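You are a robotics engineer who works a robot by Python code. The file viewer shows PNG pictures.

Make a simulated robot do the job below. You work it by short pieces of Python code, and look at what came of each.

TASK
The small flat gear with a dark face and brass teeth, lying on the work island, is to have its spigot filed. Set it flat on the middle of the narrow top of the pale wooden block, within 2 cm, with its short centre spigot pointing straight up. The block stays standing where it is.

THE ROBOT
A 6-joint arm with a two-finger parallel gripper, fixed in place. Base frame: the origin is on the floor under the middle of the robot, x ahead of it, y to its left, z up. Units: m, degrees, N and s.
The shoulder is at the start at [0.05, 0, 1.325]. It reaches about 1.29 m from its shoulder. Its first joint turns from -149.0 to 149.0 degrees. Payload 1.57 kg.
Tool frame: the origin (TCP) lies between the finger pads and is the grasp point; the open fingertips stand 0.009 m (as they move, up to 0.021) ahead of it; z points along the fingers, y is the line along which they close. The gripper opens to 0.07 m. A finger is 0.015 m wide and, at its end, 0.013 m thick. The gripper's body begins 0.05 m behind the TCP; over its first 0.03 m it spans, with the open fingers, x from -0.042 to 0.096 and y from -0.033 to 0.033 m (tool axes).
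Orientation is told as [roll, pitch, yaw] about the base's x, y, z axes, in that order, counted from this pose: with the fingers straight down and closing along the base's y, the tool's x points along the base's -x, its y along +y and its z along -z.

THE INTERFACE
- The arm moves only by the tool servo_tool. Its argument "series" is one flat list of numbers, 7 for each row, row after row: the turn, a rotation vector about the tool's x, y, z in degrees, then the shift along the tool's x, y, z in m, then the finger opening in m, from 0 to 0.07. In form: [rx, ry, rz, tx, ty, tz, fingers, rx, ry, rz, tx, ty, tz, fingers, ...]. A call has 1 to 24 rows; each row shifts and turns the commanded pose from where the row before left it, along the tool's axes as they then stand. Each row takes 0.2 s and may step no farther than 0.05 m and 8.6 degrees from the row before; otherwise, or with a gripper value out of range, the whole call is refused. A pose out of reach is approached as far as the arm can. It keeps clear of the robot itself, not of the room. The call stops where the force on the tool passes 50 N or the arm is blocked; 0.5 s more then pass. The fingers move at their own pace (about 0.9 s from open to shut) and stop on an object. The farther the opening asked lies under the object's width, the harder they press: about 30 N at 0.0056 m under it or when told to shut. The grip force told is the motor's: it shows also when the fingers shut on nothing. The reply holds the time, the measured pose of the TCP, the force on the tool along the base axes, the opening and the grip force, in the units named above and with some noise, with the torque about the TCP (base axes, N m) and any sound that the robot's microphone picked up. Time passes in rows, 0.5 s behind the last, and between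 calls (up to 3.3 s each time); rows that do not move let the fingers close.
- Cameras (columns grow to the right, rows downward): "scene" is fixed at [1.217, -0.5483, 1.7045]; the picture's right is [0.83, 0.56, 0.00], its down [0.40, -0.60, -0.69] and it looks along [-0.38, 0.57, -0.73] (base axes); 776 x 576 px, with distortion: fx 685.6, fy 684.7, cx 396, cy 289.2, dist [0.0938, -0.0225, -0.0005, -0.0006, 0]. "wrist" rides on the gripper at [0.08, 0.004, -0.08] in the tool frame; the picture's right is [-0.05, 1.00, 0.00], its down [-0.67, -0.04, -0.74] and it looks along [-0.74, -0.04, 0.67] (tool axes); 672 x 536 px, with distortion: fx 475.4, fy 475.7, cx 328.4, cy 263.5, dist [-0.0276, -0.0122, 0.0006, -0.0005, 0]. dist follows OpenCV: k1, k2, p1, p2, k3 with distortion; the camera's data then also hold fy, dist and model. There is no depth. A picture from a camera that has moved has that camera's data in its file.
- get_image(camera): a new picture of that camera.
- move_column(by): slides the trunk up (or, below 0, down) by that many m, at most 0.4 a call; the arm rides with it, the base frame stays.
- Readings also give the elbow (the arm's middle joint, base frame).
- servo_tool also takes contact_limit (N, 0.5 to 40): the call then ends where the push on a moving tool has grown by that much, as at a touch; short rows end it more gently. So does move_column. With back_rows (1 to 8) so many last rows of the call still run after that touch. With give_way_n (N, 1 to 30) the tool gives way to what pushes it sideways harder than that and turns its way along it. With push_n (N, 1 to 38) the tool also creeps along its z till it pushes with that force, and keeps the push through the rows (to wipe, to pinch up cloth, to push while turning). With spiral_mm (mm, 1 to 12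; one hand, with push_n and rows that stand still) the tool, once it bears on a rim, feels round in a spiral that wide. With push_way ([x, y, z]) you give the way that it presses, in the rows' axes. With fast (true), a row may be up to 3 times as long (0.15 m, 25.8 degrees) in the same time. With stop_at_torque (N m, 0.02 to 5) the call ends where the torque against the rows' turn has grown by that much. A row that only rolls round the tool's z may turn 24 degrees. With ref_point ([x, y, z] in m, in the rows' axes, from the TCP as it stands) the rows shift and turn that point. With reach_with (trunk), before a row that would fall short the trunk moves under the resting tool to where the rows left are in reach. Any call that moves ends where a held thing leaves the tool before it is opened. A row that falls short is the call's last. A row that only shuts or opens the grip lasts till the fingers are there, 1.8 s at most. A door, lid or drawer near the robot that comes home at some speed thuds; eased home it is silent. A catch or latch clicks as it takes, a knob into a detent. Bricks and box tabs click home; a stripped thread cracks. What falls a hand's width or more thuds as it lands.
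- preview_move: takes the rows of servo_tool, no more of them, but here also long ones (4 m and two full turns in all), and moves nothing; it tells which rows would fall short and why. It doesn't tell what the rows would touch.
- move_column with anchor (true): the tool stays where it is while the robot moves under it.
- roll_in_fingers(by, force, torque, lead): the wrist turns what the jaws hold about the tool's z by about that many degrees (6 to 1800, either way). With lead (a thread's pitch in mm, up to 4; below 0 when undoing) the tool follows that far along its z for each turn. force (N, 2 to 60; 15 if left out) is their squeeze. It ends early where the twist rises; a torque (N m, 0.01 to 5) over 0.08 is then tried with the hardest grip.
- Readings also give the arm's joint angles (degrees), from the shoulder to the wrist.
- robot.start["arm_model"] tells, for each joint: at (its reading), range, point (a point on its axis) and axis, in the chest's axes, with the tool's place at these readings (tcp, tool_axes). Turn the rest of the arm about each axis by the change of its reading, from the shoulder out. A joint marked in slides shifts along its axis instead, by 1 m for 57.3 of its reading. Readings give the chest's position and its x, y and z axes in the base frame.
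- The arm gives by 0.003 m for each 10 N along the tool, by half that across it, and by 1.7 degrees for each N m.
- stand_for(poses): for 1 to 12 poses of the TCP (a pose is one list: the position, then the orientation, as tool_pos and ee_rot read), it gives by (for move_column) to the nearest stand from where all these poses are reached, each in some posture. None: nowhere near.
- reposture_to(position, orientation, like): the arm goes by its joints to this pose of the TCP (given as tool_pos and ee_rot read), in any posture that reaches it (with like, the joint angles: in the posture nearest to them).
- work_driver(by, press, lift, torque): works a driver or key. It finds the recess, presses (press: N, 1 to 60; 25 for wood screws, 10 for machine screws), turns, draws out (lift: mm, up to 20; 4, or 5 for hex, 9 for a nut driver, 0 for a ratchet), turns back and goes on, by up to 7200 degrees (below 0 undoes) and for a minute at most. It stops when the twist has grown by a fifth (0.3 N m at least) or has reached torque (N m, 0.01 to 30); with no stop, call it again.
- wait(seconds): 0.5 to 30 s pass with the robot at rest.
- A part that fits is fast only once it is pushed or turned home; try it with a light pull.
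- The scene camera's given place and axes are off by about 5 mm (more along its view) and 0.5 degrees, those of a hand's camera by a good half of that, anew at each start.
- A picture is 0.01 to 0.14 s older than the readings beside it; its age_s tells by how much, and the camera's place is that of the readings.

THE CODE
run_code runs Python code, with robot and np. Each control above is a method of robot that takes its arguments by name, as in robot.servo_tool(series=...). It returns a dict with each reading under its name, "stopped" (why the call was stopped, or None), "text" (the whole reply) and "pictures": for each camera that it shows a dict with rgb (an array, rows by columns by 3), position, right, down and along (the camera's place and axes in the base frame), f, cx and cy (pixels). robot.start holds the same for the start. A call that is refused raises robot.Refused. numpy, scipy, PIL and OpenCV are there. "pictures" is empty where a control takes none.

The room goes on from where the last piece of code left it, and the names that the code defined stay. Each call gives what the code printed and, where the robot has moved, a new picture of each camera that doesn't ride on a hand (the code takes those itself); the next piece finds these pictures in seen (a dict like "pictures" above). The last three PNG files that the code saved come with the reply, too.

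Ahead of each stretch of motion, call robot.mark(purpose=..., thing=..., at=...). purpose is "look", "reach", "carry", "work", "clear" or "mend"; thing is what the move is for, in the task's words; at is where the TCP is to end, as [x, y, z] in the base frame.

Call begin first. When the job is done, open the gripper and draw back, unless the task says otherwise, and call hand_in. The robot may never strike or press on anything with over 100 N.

Request:
begin()

```text
The code runs in /workdir/runs/start0.
t: 0.0
tool_pos: [0.6179, -0.2733, 1.1388]
ee_rot: [0.1, 0.0, 0.2]
force: [-0.8, 0.8, 0.4]
ft_torque: [-0.02, 0.01, -0.01]
finger_gap: 0.0694
gripper_force: 0.0
joint angles: [25.8, 0.0, 4.4, 4.2, 0.0, -90.0, -25.8]
elbow: [0.5294, -0.2296, 1.326]
trunk travel left (down, up): [-0.82, 0.15]
chest position: [0.0, 0.0001, 1.3246]
chest axes: [[1.0, 0.0, -0.0001], [0.0, 1.0, 0.0], [0.0001, 0.0, 1.0]]
at 0 s; pictures: scene
```

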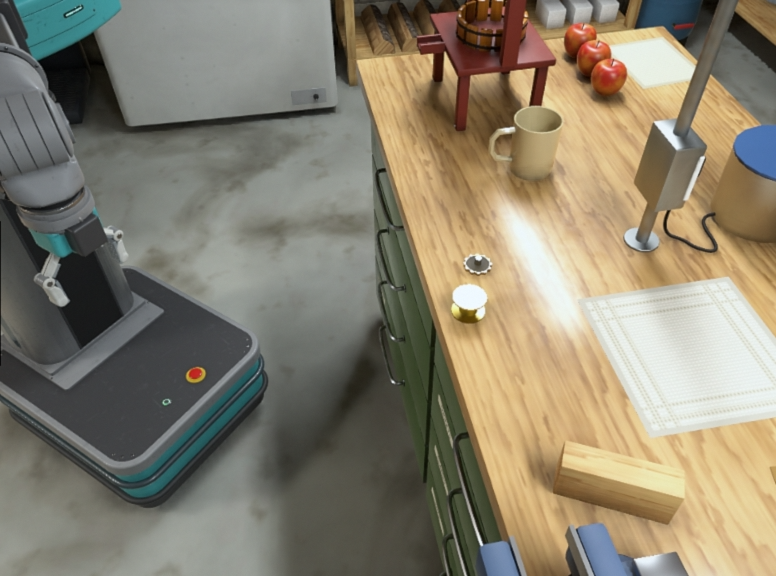

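```python
import cv2
from PIL import Image
print(robot.start.keys())
for k,v in robot.start.items():
    if k not in('pictures','text'): print(k,v)
s=robot.get_image(camera='scene'); w=robot.get_image(camera='wrist')
S0=s['pictures']['scene']; W0=w['pictures']['wrist']
print({k:v for k,v in S0.items() if k!='rgb'})
print({k:v for k,v in W0.items() if k!='rgb'})
def crop(p,box,sc,name):
    im=Image.fromarray(p['rgb']).crop(box)
    im=im.resize((im.width*sc,im.height*sc),Image.BICUBIC); im.save(name)
crop(S0,(430,235,520,335),10,'a.png')
crop(S0,(520,410,720,576),5,'b.png')
Image.fromarray(W0['rgb']).save('c.png')
```

```text
dict_keys(['stopped', 'text', 't', 'tool_pos', 'ee_rot', 'force', 'ft_torque', 'finger_gap', 'gripper_force', 'joint angles', 'elbow', 'trunk travel left (down, up)', 'chest position', 'chest axes', 'pictures', 'arm_model'])
stopped None
t 0.0
tool_pos [0.6179, -0.2733, 1.1388]
ee_rot [0.1, 0.0, 0.2]
force [-0.8, 0.8, 0.4]
ft_torque [-0.02, 0.01, -0.01]
finger_gap 0.0694
gripper_force 0.0
joint angles [25.8, 0.0, 4.4, 4.2, 0.0, -90.0, -25.8]
elbow [0.5294, -0.2296, 1.326]
trunk travel left (down, up) [-0.82, 0.15]
chest position [0.0, 0.0001, 1.3246]
chest axes [[1.0, 0.0, -0.0001], [0.0, 1.0, 0.0], [0.0001, 0.0, 1.0]]
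arm_model {'at': [25.77, 0.0, 4.4, 4.17, 0.0, -90.0, -25.77], 'range': [[-147.0, 147.0], [0.0, 0.0], [0.0, 18.0], [0.0, 18.0], [-164.0, 164.0], [-115.0, 115.0], [-172.0, 172.0]], 'point': [[0.0499, 0.0, -0.1098], [0.0499, 0.0, 0.0002], [0.4433, -0.1899, 0.0002], [0.5268, -0.2302, 0.0002], [0.5268, -0.2302, 0.0002], [0.6169, -0.2737, 0.0002], [0.6169, -0.2737, -0.0648]], 'axis': [[0.0001, 0.0, -1.0], [0.0, 0.0, 0.0], [0.9005, -0.4348, 0.0001], [0.9005, -0.4348, 0.0001], [0.9005, -0.4348, 0.0001], [-0.4348, -0.9005, 0.0], [0.0001, -0.0001, -1.0]], 'slides': [False, False, True, True, False, False, False], 'tcp': [0.6169, -0.2737, -0.1859], 'tool_axes': [[-1.0, 0.0, -0.0001], [0.0, 1.0, -0.0001], [0.0001, -0.0001, -1.0]]}
{'position': array([ 1.217 , -0.5483,  1.7045]), 'right': array([0.8309, 0.5565, 0.    ]), 'down': array([ 0.4041, -0.6033, -0.6876]), 'along': array([-0.3826,  0.5713, -0.7261]), 'f': 685.6, 'cx': 396.0, 'cy': 289.2, 'fy': 684.7, 'dist': array([ 0.0938, -0.0225, -0.0005, -0.0006,  0.    ]), 'model': 'radial', 'age_s': 0.093}
{'position': array([ 0.5359, -0.2696,  1.2192]), 'right': array([ 5.300e-02,  9.986e-01, -7.000e-04]), 'down': array([ 0.667 , -0.0347,  0.7442]), 'along': array([ 0.7432, -0.0399, -0.6678]), 'f': 475.4, 'cx': 328.4, 'cy': 263.5, 'fy': 475.7, 'dist': array([-0.0276, -0.0122,  0.0006, -0.0005,  0.    ]), 'model': 'radial', 'age_s': 0.093}
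at 0 s; pictures: a.png, b.png, c.png
```

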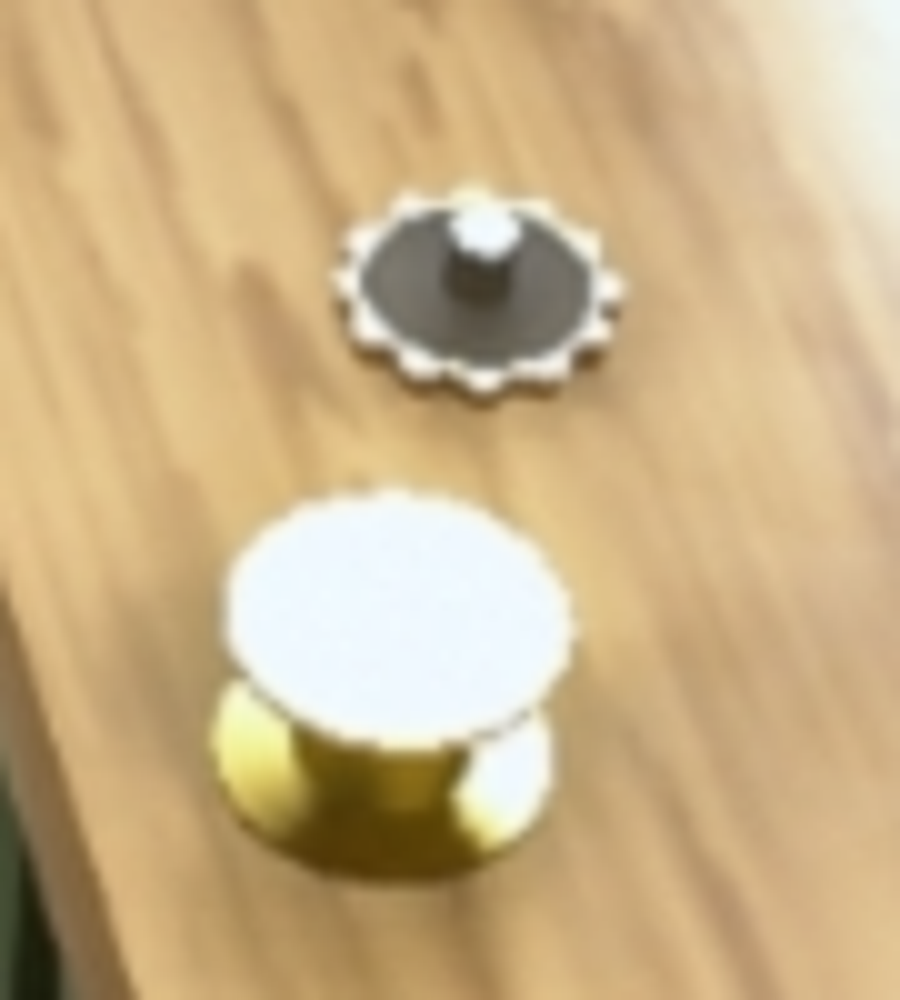

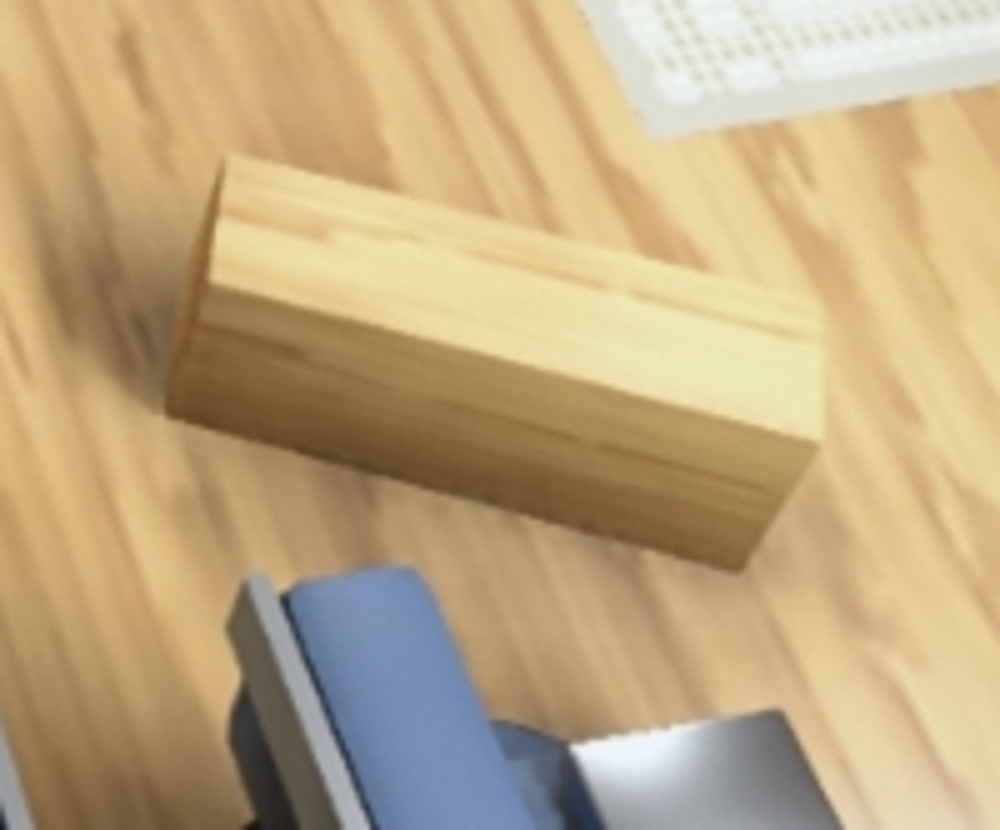

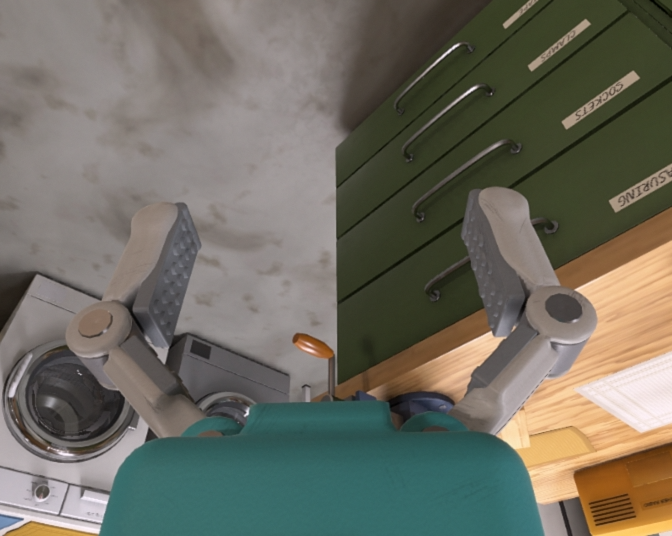

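```python
def K(p): return np.array([[p['f'],0,p['cx']],[0,p['fy'],p['cy']],[0,0,1.]])
def Rm(p): return np.stack([p['right'],p['down'],p['along']],1)
def ray(p,uv):
    n=cv2.undistortPoints(np.array([[uv]],float),K(p),np.array(p['dist'],float))[0,0]
    d=Rm(p)@np.array([n[0],n[1],1.]); return np.array(p['position'],float),d/np.linalg.norm(d)
def onz(p,uv,z):
    o,d=ray(p,uv); return o+d*(z-o[2])/d[2]
def proj(p,X):
    X=np.atleast_2d(np.array(X,float)); c=(X-p['position'])@np.linalg.inv(Rm(p)).T
    return cv2.projectPoints(c,np.zeros(3),np.zeros(3),K(p),np.array(p['dist'],float))[0][:,0]
def tri(*obs):
    A=np.zeros((3,3));b=np.zeros(3);rs=[]
    for p,uv in obs:
        o,d=ray(p,uv);M=np.eye(3)-np.outer(d,d);A+=M;b+=M@o;rs.append((o,M))
    X=np.linalg.solve(A,b); return X,[np.linalg.norm(M@(X-o)) for o,M in rs]
np.set_printoptions(precision=4,suppress=True)
crop(W0,(472,300,672,536),5,'a.png')
crop(S0,(560,260,776,500),4,'b.png')
crop(S0,(340,120,540,576),3,'c.png')
```

```text
at 0 s; pictures: a.png, b.png, c.png
```

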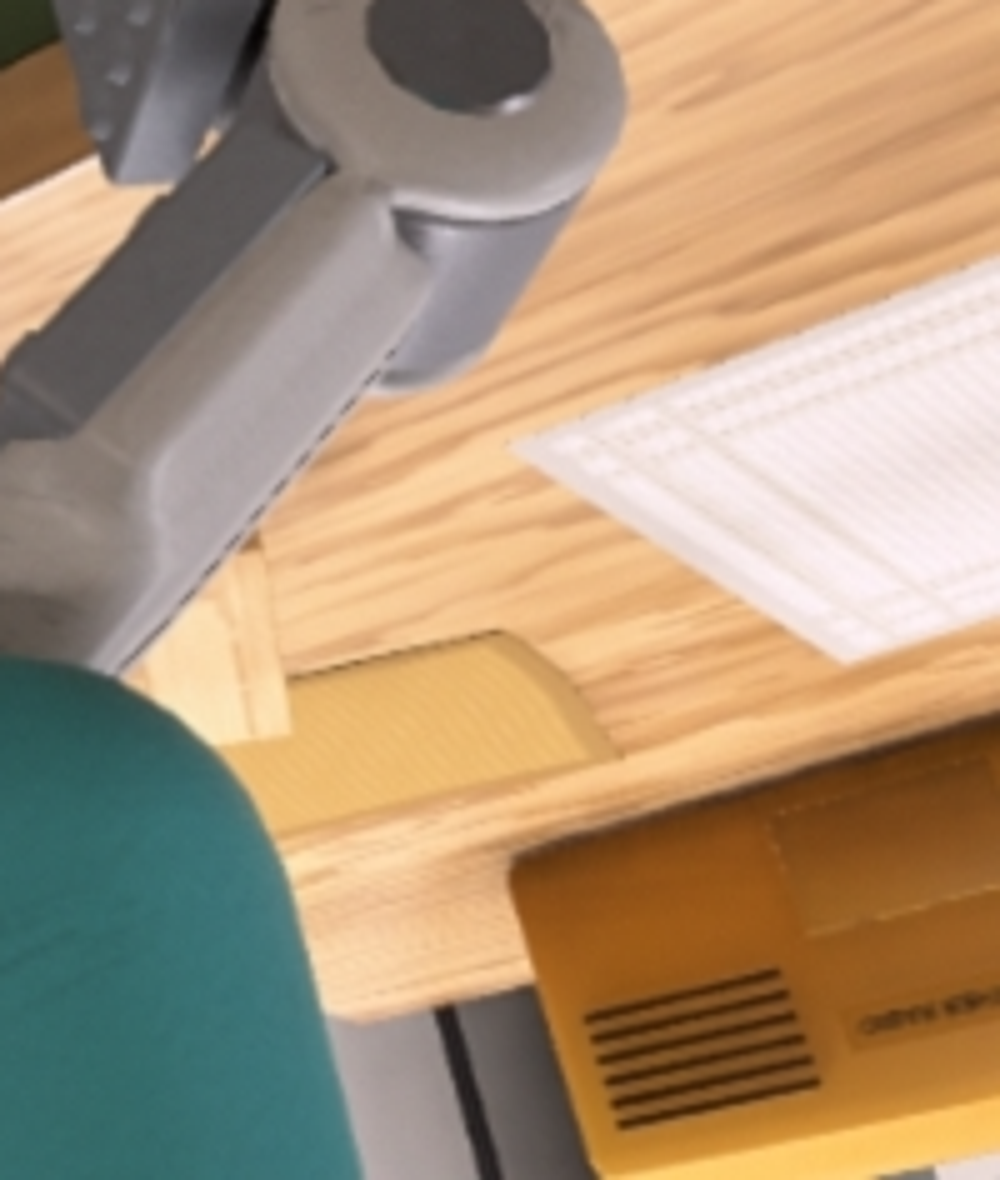

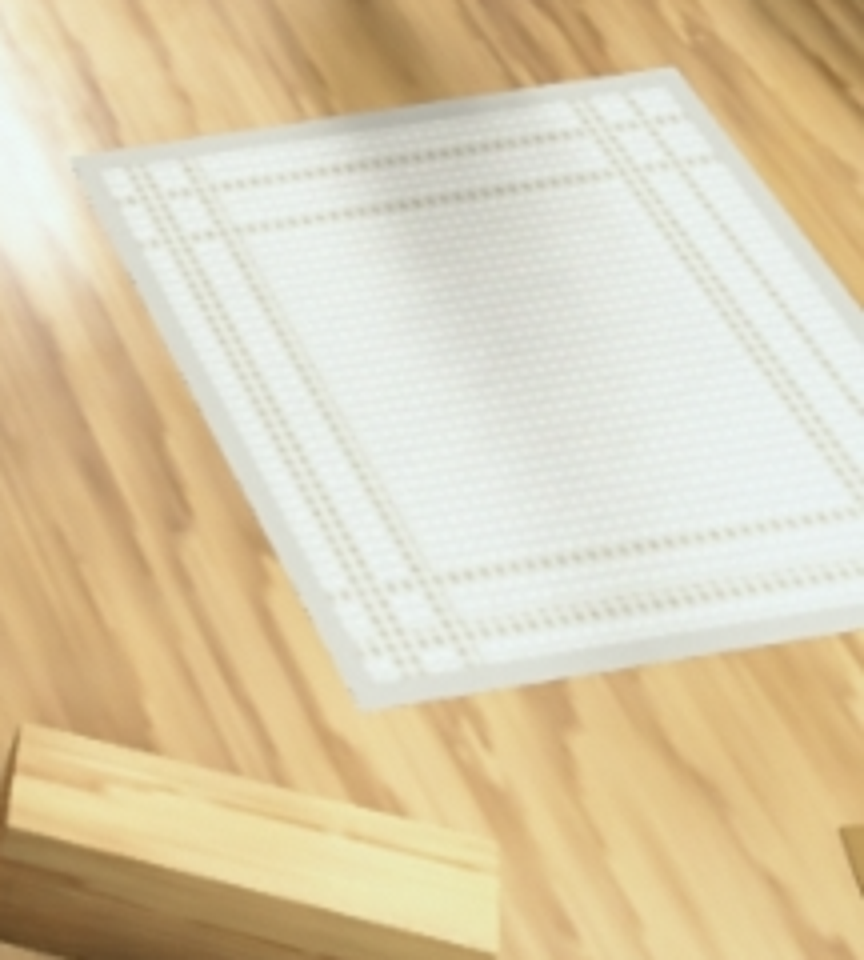

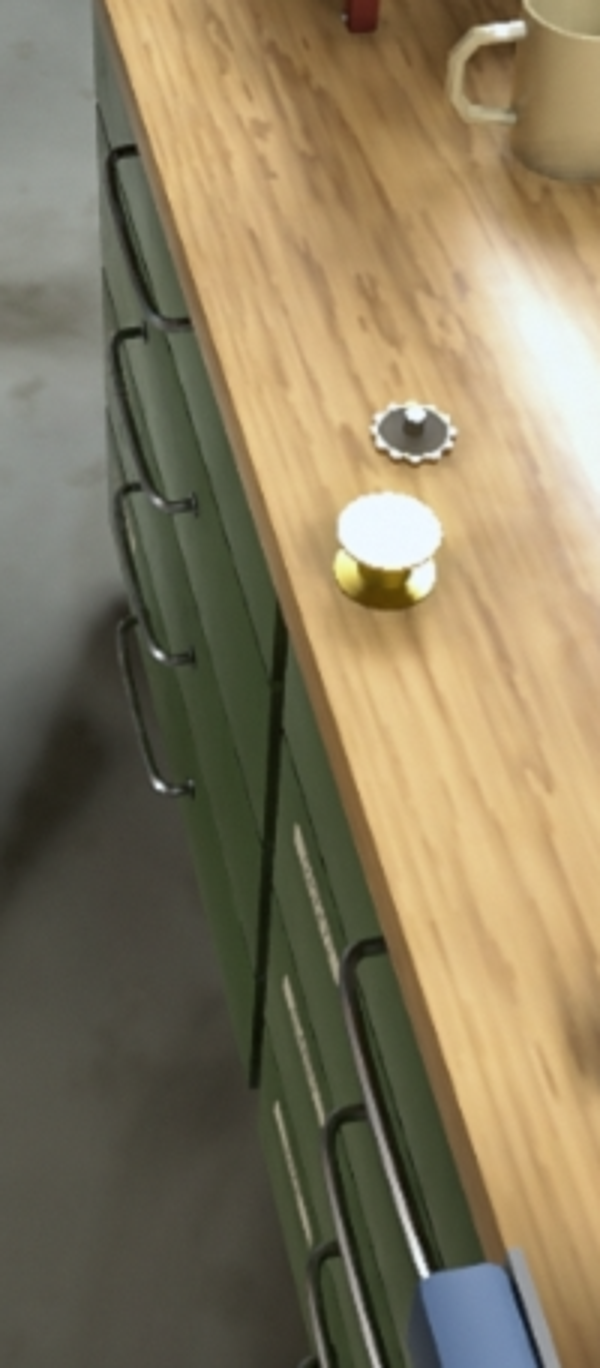

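```python
def cp(box,sc,X,Y): return (box[0]+(X+.5)/sc-.5, box[1]+(Y+.5)/sc-.5)
m=tri((S0,cp((560,260),4,362,712)),(W0,cp((472,300),5,508,445)))
print('mat corner',m)
b=tri((S0,cp((520,410),5,823,303)),(W0,cp((472,300),5,291,735)))
print('block corner',b)
zt=m[0][2]
for z in (zt-.01,zt,zt+.01):
    print(z,'gear',onz(S0,cp((430,235),10,480,287),z+.004),'L',onz(S0,cp((430,235),10,333,283),z+.004),'R',onz(S0,cp((430,235),10,627,287),z+.004))
    print('spool',onz(S0,cp((430,235),10,383,755),z))
    bl=onz(S0,cp((520,410),5,166,411),z);br=onz(S0,cp((520,410),5,740,572),z)
    print('block base',bl,br,np.linalg.norm(bl-br))
    for h in (.05,.06,.07,.08):
        print(h,[onz(S0,cp((520,410),5,*q),z+h)[:2] for q in((209,284),(821,443),(823,303),(227,155))])
```

```text
mat corner (array([1.2234, 0.0689, 0.8761]), [np.float64(0.0036262102824887303), np.float64(0.00362621028248862)])
block corner (array([ 1.2711, -0.0039,  0.9459]), [np.float64(0.0032185502098287856), np.float64(0.0032185502098289734)])
0.8661178299526975 gear [0.8604 0.2386 0.8701] L [0.8387 0.2253 0.8701] R [0.8816 0.2527 0.8701]
spool [0.899  0.1377 0.8661]
block base [ 1.1478 -0.0775  0.8661] [ 1.2828 -0.0361  0.8661] 0.1412210878601635
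0.05 [array([ 1.1465, -0.068 ]), array([ 1.2844, -0.0239]), array([1.2733, 0.0134]), array([ 1.1351, -0.0312])]
0.06 [array([ 1.1474, -0.0741]), array([ 1.2835, -0.0305]), array([1.2726, 0.0062]), array([ 1.1361, -0.0378])]
0.07 [array([ 1.1483, -0.0802]), array([ 1.2826, -0.0372]), array([ 1.2719, -0.0009]), array([ 1.1372, -0.0443])]
0.08 [array([ 1.1492, -0.0863]), array([ 1.2818, -0.0438]), array([ 1.2712, -0.008 ]), array([ 1.1382, -0.0509])]
0.8761178299526975 gear [0.8647 0.2292 0.8801] L [0.8433 0.216  0.8801] R [0.8856 0.2431 0.8801]
spool [0.9028 0.1295 0.8761]
block base [ 1.1486 -0.0831  0.8761] [ 1.282  -0.0422  0.8761] 0.13953664020722525
0.05 [array([ 1.1474, -0.0741]), array([ 1.2835, -0.0305]), array([1.2726, 0.0062]), array([ 1.1361, -0.0378])]
0.06 [array([ 1.1483, -0.0802]), array([ 1.2826, -0.0372]), array([ 1.2719, -0.0009]), array([ 1.1372, -0.0443])]
0.07 [array([ 1.1492, -0.0863]), array([ 1.2818, -0.0438]), array([ 1.2712, -0.008 ]), array([ 1.1382, -0.0509])]
0.08 [array([ 1.1501, -0.0924]), array([ 1.2809, -0.0505]), array([ 1.2705, -0.0151]), array([ 1.1393, -0.0575])]
0.8861178299526975 gear [0.869  0.2197 0.8901] L [0.8478 0.2068 0.8901] R [0.8896 0.2335 0.8901]
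spool [0.9066 0.1213 0.8861]
block base [ 1.1495 -0.0888  0.8861] [ 1.2812 -0.0483  0.8861] 0.1378521925542868
0.05 [array([ 1.1483, -0.0802]), array([ 1.2826, -0.0372]), array([ 1.2719, -0.0009]), array([ 1.1372, -0.0443])]
0.06 [array([ 1.1492, -0.0863]), array([ 1.2818, -0.0438]), array([ 1.2712, -0.008 ]), array([ 1.1382, -0.0509])]
0.07 [array([ 1.1501, -0.0924]), array([ 1.2809, -0.0505]), array([ 1.2705, -0.0151]), array([ 1.1393, -0.0575])]
0.08 [array([ 1.151 , -0.0985]), array([ 1.2801, -0.0571]), array([ 1.2698, -0.0223]), array([ 1.1403, -0.064 ])]
at 0 s; pictures: none, as the robot has not moved
```

```python
from scipy.spatial.transform import Rotation as Ro, Slerp
R0=np.diag([-1.,1,-1])
def Rof(e): return Ro.from_euler('xyz',e,degrees=True).as_matrix()@R0
def rows_from(poses,p0,Ra):
    out=[];p=np.array(p0,float);R=Ra
    for q,Q,g in poses:
        out+=list(Ro.from_matrix(R.T@Q).as_rotvec(degrees=True))+list(R.T@(np.array(q)-p))+[g]
        p=np.array(q,float);R=Q
    return [float(x) for x in out]
def line(p0,Ra,p1,Rb,g0,g1,n,ease=True):
    sl=Slerp([0,1],Ro.from_matrix([Ra,Rb]));o=[]
    for i in range(1,n+1):
        t=i/n
        if ease: t=0.5*t+0.5*(3*t*t-2*t**3)
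        o.append((np.array(p0)+(np.array(p1)-np.array(p0))*t,sl(min(t,1)).as_matrix(),g1))
    return o
for a in (0,10,15,18,20,22,25):
    print(a,robot.stand_for(poses=[[1.21,-0.044,0.968,0,-a,-2.2]])['text'])
print(robot.stand_for(poses=[[0.86,0.228,0.903,0,-22,15.7]])['text'])
print(robot.stand_for(poses=[[0.86,0.228,0.903,0,-22,15.7],[1.21,-0.044,0.968,0,-22,-2.2],[1.21,-0.044,1.0,0,-22,-2.2]])['text'])
st=robot.start
for z in (1.139,1.08,1.0,0.95):
    r=rows_from(line(st['tool_pos'],Rof(st['ee_rot']),[0.83,0.22,z],Rof([0,-22,15.7]),.07,.05,16),st['tool_pos'],Rof(st['ee_rot']))
    print(z,robot.preview_move(series=r)['text'])
```

```text
0 by: None
10 by: None
15 by: None
18 by: None
20 by: None
22 by: None
25 by: None
by: None
by: None
1.139 would fall short: row 6, 9, 11, 13, 15 (row 6: the arm can't take that pose from this posture; short by 0.02 m and 1.0 degrees; no clear posture reaches the last pose from here; with reach_with the robot looks for a place from which the rows are in reach)
1.08 would fall short: row 2, 3, 4, 5, 6, 7, 8, 9, 10, 11, 12, 13, 14, 15, 16 (row 2: the arm can't take that pose from this posture; short by 0.026 m and 1.0 degrees; no clear posture reaches the last pose from here; with reach_with the robot looks for a place from which the rows are in reach)
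1.0 would fall short: row 1, 2, 3, 4, 5, 6, 7, 8, 9, 10, 11, 12, 13, 14, 15, 16 (row 1: the arm can't take that pose from this posture; short by 0.011 m and 0.0 degrees; no clear posture reaches the last pose from here; with reach_with the robot looks for a place from which the rows are in reach)
0.95 would fall short: row 1, 2, 3, 4, 5, 6, 7, 8, 9, 10, 11, 12, 13, 14, 15, 16 (row 1: the arm can't take that pose from this posture; short by 0.017 m and 1.0 degrees; no clear posture reaches the last pose from here; with reach_with the robot looks for a place from which the rows are in reach)
at 0 s; pictures: scene
```

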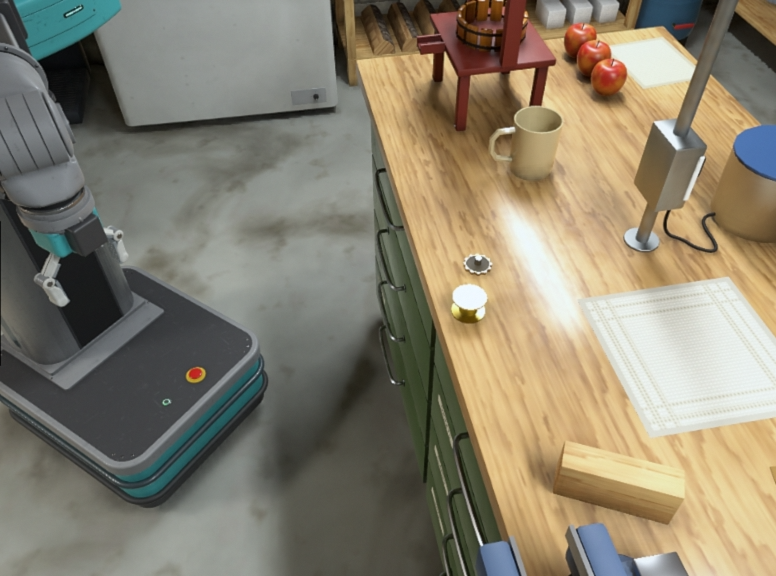

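```python
AM=robot.start['arm_model']
def fk(q,chest=(0,0,1.3246)):
    p=np.array(AM['tcp'],float);R=np.array(AM['tool_axes'],float).T
    for i in range(6,-1,-1):
        ax=np.array(AM['axis'][i],float);n=np.linalg.norm(ax)
        if n<.5: continue
        ax/=n;d=q[i]-AM['at'][i]
        if AM['slides'][i]: p=p+ax*d/57.3
        else:
            M=Ro.from_rotvec(ax*np.radians(d)).as_matrix();o=np.array(AM['point'][i]);p=o+M@(p-o);R=M@R
    return p+np.array(chest),Ro.from_matrix(R).as_matrix()
def eul(R): return Ro.from_matrix(R@R0.T).as_euler('xyz',degrees=True)
q0=np.array(AM['at'])
for q in ([-15.7,0,9,9,0,-68,0],[2.2,0,18,18,0,-68,0],[2.2,0,18,18,0,-90,0]):
    p,R=fk(q);print(p,eul(R))
p0=np.array(st['tool_pos']);Ra=Rof(st['ee_rot'])
for dz in (-.002,-.005,-.01,-.02,-.03,-.05,.005,.01,.03):
    r=rows_from(line(p0,Ra,p0+[0,0,dz],Ra,.07,.07,4),p0,Ra)
    print(dz,robot.preview_move(series=r)['text'])
q1=np.array([-15.7,0,9,9,0,-68,0])
pa,Rb=fk(q0)
poses=[(*fk(q0+(q1-q0)*i/18),.05) for i in range(1,19)]
print(robot.preview_move(series=rows_from(poses,pa,Rb))['text'])
print(robot.preview_move(series=rows_from(poses,p0,Ra))['text'])
p,R=fk(q1)
for dz in (0,-.01,-.02,-.05,-.1,-.2,-.25):
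    print(dz,robot.stand_for(poses=[[float(x) for x in list(p+[0,0,dz])+list(eul(R))]])['text'])
```

```text
[0.8816 0.2338 1.1523] [ -0.0083 -22.008   15.7019]
[ 1.2271 -0.0452  1.1523] [ -0.0064 -22.0082  -2.1988]
[ 1.1574 -0.0425  1.1388] [-0.0049 -0.0082 -2.2   ]
-0.002 every row is in reach
-0.005 would fall short: row 3 (row 3: the arm can't take that pose from this posture; short by 0.004 m and 0.0 degrees; no clear posture reaches the last pose from here; with reach_with the robot looks for a place from which the rows are in reach)
-0.01 would fall short: row 2, 3 (row 2: the arm can't take that pose from this posture; short by 0.005 m and 0.0 degrees; no clear posture reaches the last pose from here; with reach_with the robot looks for a place from which the rows are in reach)
-0.02 would fall short: row 1, 2, 3, 4 (row 1: the arm can't take that pose from this posture; short by 0.004 m and 0.0 degrees; no clear posture reaches the last pose from here; with reach_with the robot looks for a place from which the rows are in reach)
-0.03 would fall short: row 1, 2, 3, 4 (row 1: the arm can't take that pose from this posture; short by 0.006 m and 0.0 degrees; no clear posture reaches the last pose from here; with reach_with the robot looks for a place from which the rows are in reach)
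-0.05 would fall short: row 1, 2, 3, 4 (row 1: the arm can't take that pose from this posture; short by 0.01 m and 0.0 degrees; the last pose is in reach with the trunk moved by -0.05 m; with reach_with the robot looks for a place from which the rows are in reach)
0.005 every row is in reach
0.01 would fall short: row 2 (row 2: the arm can't take that pose from this posture; short by 0.005 m and 0.0 degrees; no clear posture reaches the last pose from here; with reach_with the robot looks for a place from which the rows are in reach)
0.03 would fall short: row 1, 2, 3, 4 (row 1: the arm can't take that pose from this posture; short by 0.006 m and 0.0 degrees; no clear posture reaches the last pose from here; with reach_with the robot looks for a place from which the rows are in reach)
every row is in reach
every row is in reach
0 by: 0.0
-0.01 by: None
-0.02 by: None
-0.05 by: None
-0.1 by: -0.1
-0.2 by: -0.2
-0.25 by: None
at 0 s; pictures: scene
```

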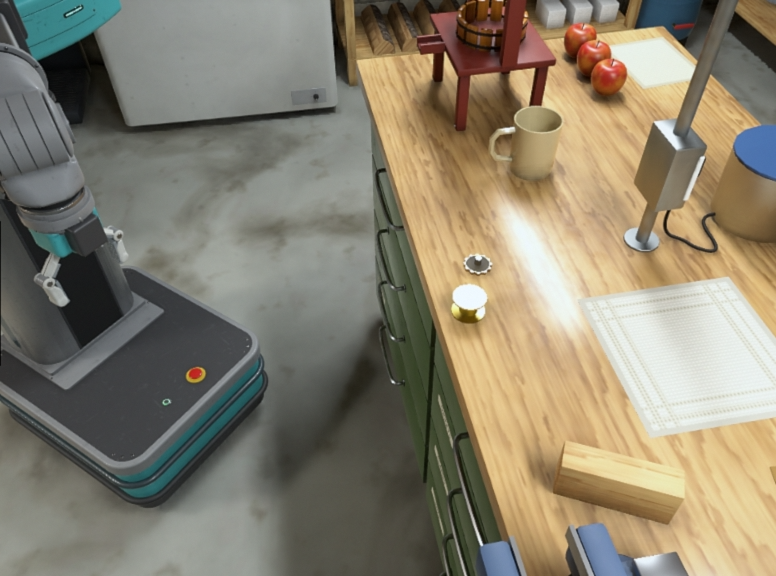

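```python
LEAN=22.
def q_for(x,y,lean=LEAN):
    yaw=np.degrees(np.arctan2(y,x-0.0499));r=np.hypot(x-0.0499,y)
    q=np.array([-yaw,0,9,9,0,-90+lean,0.])
    for _ in range(3):
        p,R=fk(q);rr=np.hypot(p[0]-0.0499,p[1]);q[2:4]+=(r-rr)*57.3/2
        q[0]-=yaw-np.degrees(np.arctan2(p[1],p[0]-0.0499))
    return q
def ease(t): return 0.4*t+0.6*(3*t*t-2*t**3)
G=np.array([0.865,0.229]);u=(G-[0.05,0]);u/=np.linalg.norm(u)
q1=q_for(*(G-0.04*u));print(q1,fk(q1)[0])
n=16
poses=[(*fk(q0+(q1-q0)*ease(i/n)),.04) for i in range(1,n+1)]
r=rows_from(poses,*fk(q0));a=np.array(r).reshape(-1,7);print(np.linalg.norm(a[:,3:6],axis=1).max(),np.linalg.norm(a[:,:3],axis=1).max())
pv=robot.preview_move(series=r)['text'];print(pv)
if 'every row' in pv:
    robot.mark(purpose='reach',thing='small flat gear',at=[0.86,0.228,0.903])
    res=robot.servo_tool(series=r);print(res['text'])
    w=robot.get_image(camera='wrist');W1=w['pictures']['wrist'];Image.fromarray(W1['rgb']).resize((1344,1072),Image.BICUBIC).save('a.png')
```

```text
[-15.691    0.       7.3602   7.3602   0.     -68.       0.    ] [0.8265 0.2182 1.1523]
0.04489173271165951 2.255092454180276
every row is in reach
t: 1.7
tool_pos: [0.7162, -0.1554, 1.1405]
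ee_rot: [-2.3, -6.1, 5.1]
force: [-0.1, 0.4, -0.9]
ft_torque: [0.01, -0.04, 0.03]
finger_gap: 0.0395
gripper_force: 0.0
joint angles: [13.1, 0.0, 5.4, 5.1, -0.3, -83.4, -17.9]
elbow: [0.5976, -0.1269, 1.3245]
out of reach, approached as far as the arm can: row 6 (row 6: the arm can't take that pose from this posture; short by 0.02 m and 1.0 degrees)
joints allow a turn about the tool's z of: [190.0, -150.0]
trunk travel left (down, up): [-0.82, 0.15]
chest position: [-0.0002, -0.0001, 1.3246]
chest axes: [[1.0, 0.0, 0.0], [0.0, 1.0, 0.0001], [0.0, -0.0001, 1.0]]
at 2 s; pictures: scene, a.png
```

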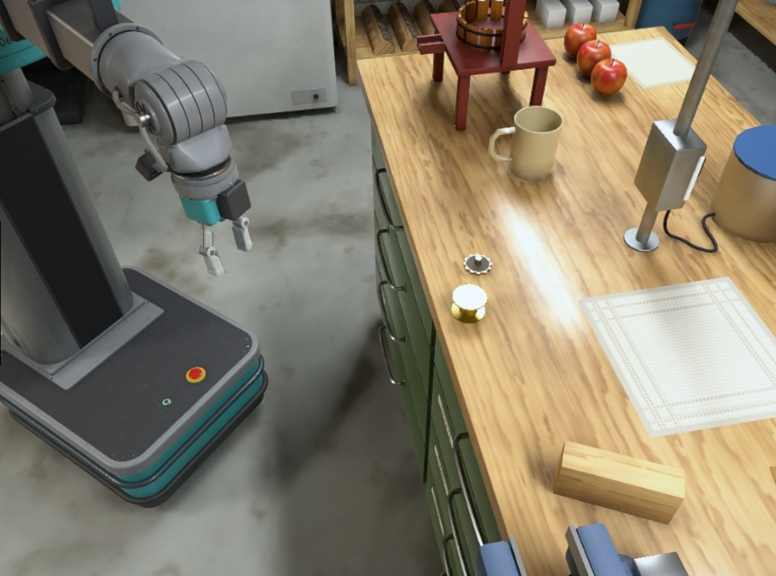

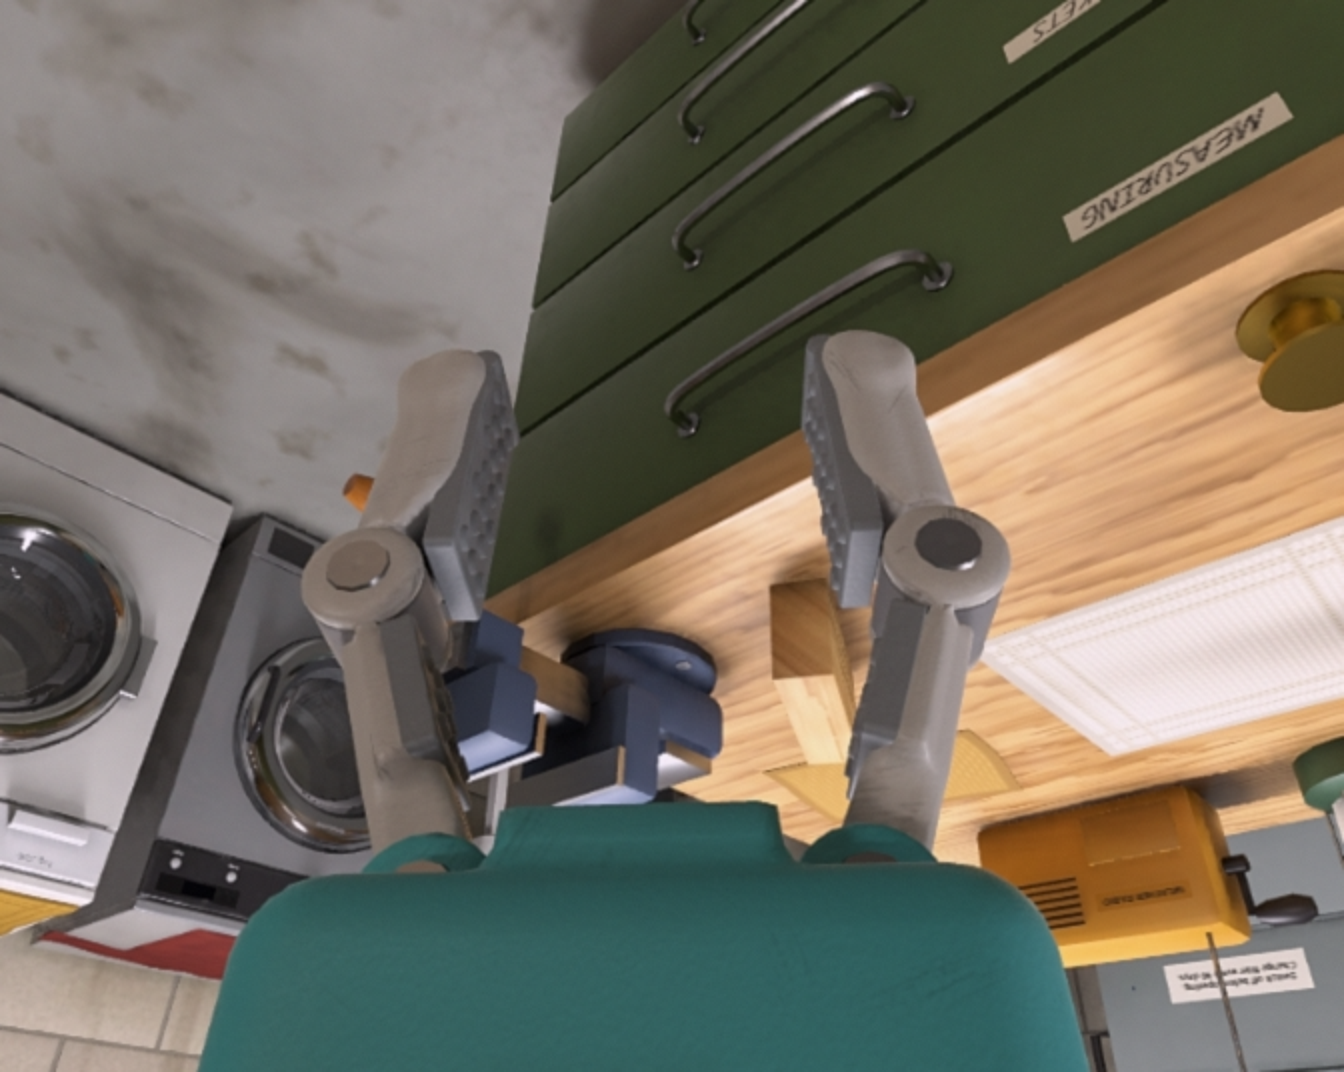

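```python
for i in (4,5,6): print(i+1,poses[i][0],eul(poses[i][1]),q0+(q1-q0)*ease((i+1)/n))
qc=np.array(res['joint angles']);pc=np.array(res['tool_pos']);Rc=Rof(res['ee_rot'])
print(fk(qc)[0],eul(fk(qc)[1]),pc)
for n2 in (9,10,12,14,16,20,24):
    ps=[(*fk(qc+(q1-qc)*ease(i/n2)),.04) for i in range(1,n2+1)]
    print(n2,robot.preview_move(series=rows_from(ps,*fk(qc)))['text'],'|',robot.preview_move(series=rows_from(ps,pc,Rc))['text'])
```

```text
5 [ 0.7042 -0.1731  1.1397] [-1.9007 -5.5014  4.2362] [ 14.8177   0.       5.182    5.0127   0.     -84.1885 -18.9626]
6 [ 0.7259 -0.1397  1.1403] [-2.2055 -7.1541  5.4703] [ 11.6798   0.       5.406    5.2542   0.     -82.5234 -17.0122]
7 [ 0.7468 -0.1028  1.1411] [-2.4078 -8.91    6.7627] [  8.3961   0.       5.6404   5.5068   0.     -80.7811 -14.9713]
[ 0.7165 -0.1561  1.1399] [-2.3302 -6.1927  4.9433] [ 0.7162 -0.1554  1.1405]
9 would fall short: row 4, 5 (row 4: the arm can't take that pose from this posture; short by 0.009 m and 1.0 degrees; another posture of the arm reaches the last pose; with reach_with the robot looks for a place from which the rows are in reach) | would fall short: row 4, 5, 6, 7 (row 4: the arm can't take that pose from this posture; short by 0.027 m and 1.0 degrees; no clear posture reaches the last pose from here; it does with the tool turned by [-25.0, 15.0, -8.0] degrees about the base axes; with reach_with the robot looks for a place from which the rows are in reach)
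10 would fall short: row 5 (row 5: the arm can't take that pose from this posture; short by 0.033 m and 1.0 degrees; another posture of the arm reaches the last pose; with reach_with the robot looks for a place from which the rows are in reach) | would fall short: row 5, 6, 7 (row 5: the arm can't take that pose from this posture; short by 0.05 m and 2.0 degrees; no clear posture reaches the last pose from here; it does with the tool turned by [-25.0, 15.0, -8.0] degrees about the base axes; with reach_with the robot looks for a place from which the rows are in reach)
12 would fall short: row 5 (row 5: the arm can't take that pose from this posture; short by 0.03 m and 2.0 degrees; another posture of the arm reaches the last pose; with reach_with the robot looks for a place from which the rows are in reach) | would fall short: row 3 (row 3: the arm can't take that pose from this posture; short by 0.01 m and 1.0 degrees; no clear posture reaches the last pose from here; it does with the tool turned by [-25.0, 15.0, -8.0] degrees about the base axes; with reach_with the robot looks for a place from which the rows are in reach)
14 would fall short: row 5 (row 5: the arm can't take that pose from this posture; short by 0.021 m and 1.0 degrees; another posture of the arm reaches the last pose; with reach_with the robot looks for a place from which the rows are in reach) | would fall short: row 3 (row 3: the arm can't take that pose from this posture; short by 0.012 m and 1.0 degrees; no clear posture reaches the last pose from here; it does with the tool turned by [-25.0, 15.0, -8.0] degrees about the base axes; with reach_with the robot looks for a place from which the rows are in reach)
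16 would fall short: row 5 (row 5: the arm can't take that pose from this posture; short by 0.026 m and 1.0 degrees; another posture of the arm reaches the last pose; with reach_with the robot looks for a place from which the rows are in reach) | would fall short: row 3 (row 3: the arm can't take that pose from this posture; short by 0.01 m and 1.0 degrees; no clear posture reaches the last pose from here; it does with the tool turned by [-25.0, 15.0, -8.0] degrees about the base axes; with reach_with the robot looks for a place from which the rows are in reach)
20 would fall short: row 5 (row 5: the arm can't take that pose from this posture; short by 0.019 m and 1.0 degrees; another posture of the arm reaches the last pose; with reach_with the robot looks for a place from which the rows are in reach) | would fall short: row 3 (row 3: the arm can't take that pose from this posture; short by 0.008 m and 0.0 degrees; no clear posture reaches the last pose from here; it does with the tool turned by [-25.0, 15.0, -8.0] degrees about the base axes; with reach_with the robot looks for a place from which the rows are in reach)
24 would fall short: row 5 (row 5: the arm can't take that pose from this posture; short by 0.015 m and 1.0 degrees; another posture of the arm reaches the last pose; with reach_with the robot looks for a place from which the rows are in reach) | would fall short: row 3 (row 3: the arm can't take that pose from this posture; short by 0.011 m and 1.0 degrees; no clear posture reaches the last pose from here; it does with the tool turned by [-25.0, 15.0, -8.0] degrees about the base axes; with reach_with the robot looks for a place from which the rows are in reach)
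at 2 s; pictures: scene
```

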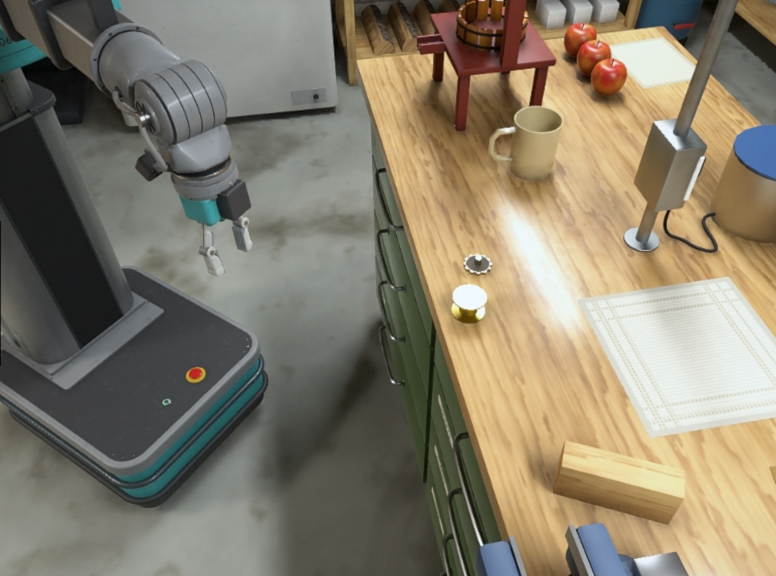

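```python
p,R=fk(q1)
for dz in np.arange(-.004,.0041,.0005):
    print(round(dz,4),robot.stand_for(poses=[[float(x) for x in list(p+[0,0,dz])+list(eul(R))]])['text'],end='; ')
print()
pa,Rb=fk(qc)
qe=qc.copy();qe[2:4]+=1.0
pe,Re=fk(qe)
for dz in np.arange(-.002,.0021,.0002):
    t=robot.preview_move(series=rows_from([(pe+[0,0,dz],Re,.04)],pa,Rb))['text']
    print(round(dz,4),t[:20] if 'every' in t else t[t.find('short by'):][:36])
```

```text
-0.004 by: None; -0.0035 by: None; -0.003 by: None; -0.0025 by: None; -0.002 by: None; -0.0015 by: None; -0.001 by: 0.0; -0.0005 by: 0.0; 0.0 by: 0.0; 0.0005 by: 0.0; 0.001 by: 0.0; 0.0015 by: 0.0; 0.002 by: None; 0.0025 by: None; 0.003 by: None; 0.0035 by: None; 0.004 by: None; 
-0.002 every row is in reac
-0.0018 every row is in reac
-0.0016 every row is in reac
-0.0014 every row is in reac
-0.0012 every row is in reac
-0.001 every row is in reac
-0.0008 every row is in reac
-0.0006 every row is in reac
-0.0004 every row is in reac
-0.0002 every row is in reac
0.0 every row is in reac
0.0002 every row is in reac
0.0004 every row is in reac
0.0006 every row is in reac
0.0008 every row is in reac
0.001 every row is in reac
0.0012 every row is in reac
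0.0014 every row is in reac
0.0016 every row is in reac
0.0018 every row is in reac
0.002 every row is in reac
at 2 s; pictures: scene
```

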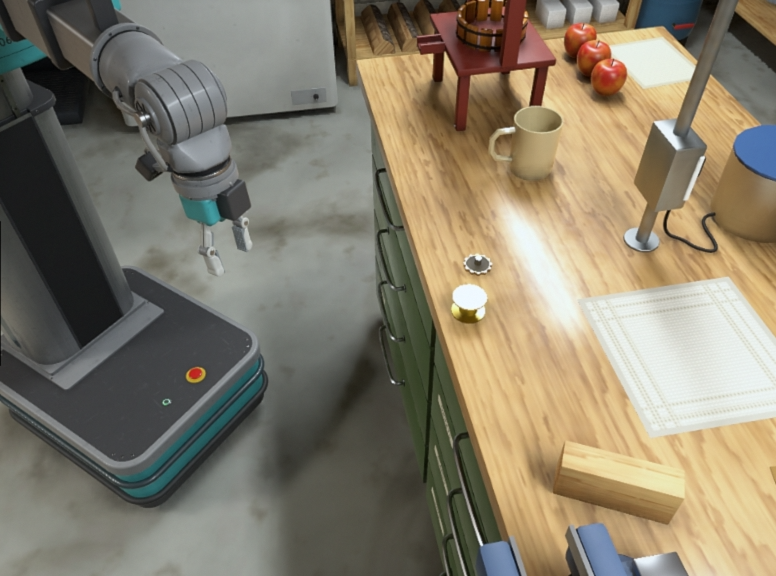

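```python
def ok(ps,p0,R0_): return 'every row' in robot.preview_move(series=rows_from(ps,p0,R0_))['text']
def windows(ps,p0,R0_,step=.00025,span=.003):
    out=[];c=0
    for k,(p,R,g) in enumerate(ps):
        good=[d for d in c+np.arange(-span,span+1e-6,step) if ok(out+[(p+[0,0,d],R,g)],p0,R0_)]
        if good: c=(good[0]+good[-1])/2
        print(k+1,(round(good[0]*1e3,2),round(good[-1]*1e3,2),len(good)) if good else None)
        out.append((p+[0,0,c],R,g))
    return out
n2=12
ps=[(*fk(qc+(q1-qc)*ease(i/n2)),.04) for i in range(1,n2+1)]
import time;t0=time.time()
ps2=windows(ps,pa,Rb);print(time.time()-t0)
print(robot.preview_move(series=rows_from(ps2,pa,Rb)))
```

```text
1 (np.float64(-1.75), np.float64(3.0), 20)
2 (np.float64(-1.37), np.float64(3.38), 20)
3 (np.float64(-0.5), np.float64(4.0), 19)
4 (np.float64(-0.25), np.float64(4.5), 20)
5 (np.float64(0.63), np.float64(5.13), 19)
6 (np.float64(0.63), np.float64(5.63), 21)
7 (np.float64(0.38), np.float64(5.38), 21)
8 (np.float64(-0.12), np.float64(4.63), 20)
9 (np.float64(0.25), np.float64(5.0), 20)
10 (np.float64(-0.37), np.float64(4.63), 21)
11 (np.float64(-0.37), np.float64(4.63), 21)
12 (np.float64(-0.87), np.float64(4.13), 21)
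74.02661180496216
{'stopped': None, 'text': 'every row is in reach', 'every row is in reach': '', 'pictures': {}}
at 2 s; pictures: scene
```

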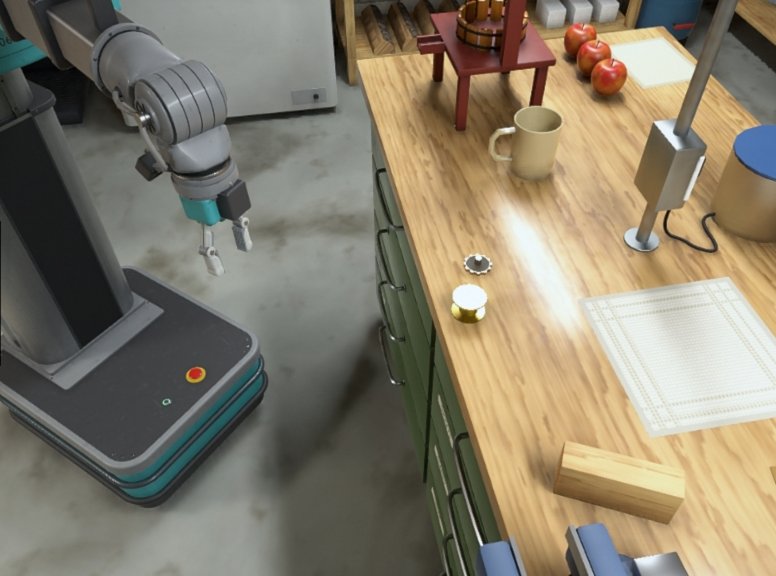

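```python
def repost(q,chest_z):
    p,R=fk(q,(0,0,chest_z))
    return robot.reposture_to(position=[float(x) for x in p+[0,0,.0002]],orientation=[float(x) for x in eul(R)],like=[float(x) for x in q])
def wpic(name='a.png'):
    w=robot.get_image(camera='wrist');W=w['pictures']['wrist'];W['reading']={k:v for k,v in w.items() if k!='pictures'}
    Image.fromarray(W['rgb']).resize((1344,1072),Image.BICUBIC).save(name);return W
robot.mark(purpose='reach',thing='small flat gear',at=[0.86,0.228,0.903])
res=repost(q1,res['chest position'][2]);print(res['text'])
W2=wpic();print(W2['reading'])
```

```text
t: 4.5
tool_pos: [0.8262, 0.218, 1.152]
ee_rot: [0.0, -21.9, 15.6]
force: [0.5, -0.1, 0.1]
ft_torque: [0.0, 0.01, -0.01]
finger_gap: 0.0395
gripper_force: 0.1
joint angles: [-15.7, 0.0, 7.5, 7.3, -0.2, -68.1, 0.3]
elbow: [0.6639, 0.176, 1.3231]
trunk travel left (down, up): [-0.82, 0.15]
chest position: [-0.0001, 0.0002, 1.3247]
chest axes: [[1.0, 0.0, 0.0], [0.0, 1.0, -0.0001], [0.0, 0.0001, 1.0]]
{'stopped': None, 'text': 'taken', 'taken': ''}
at 5 s; pictures: scene, a.png
```

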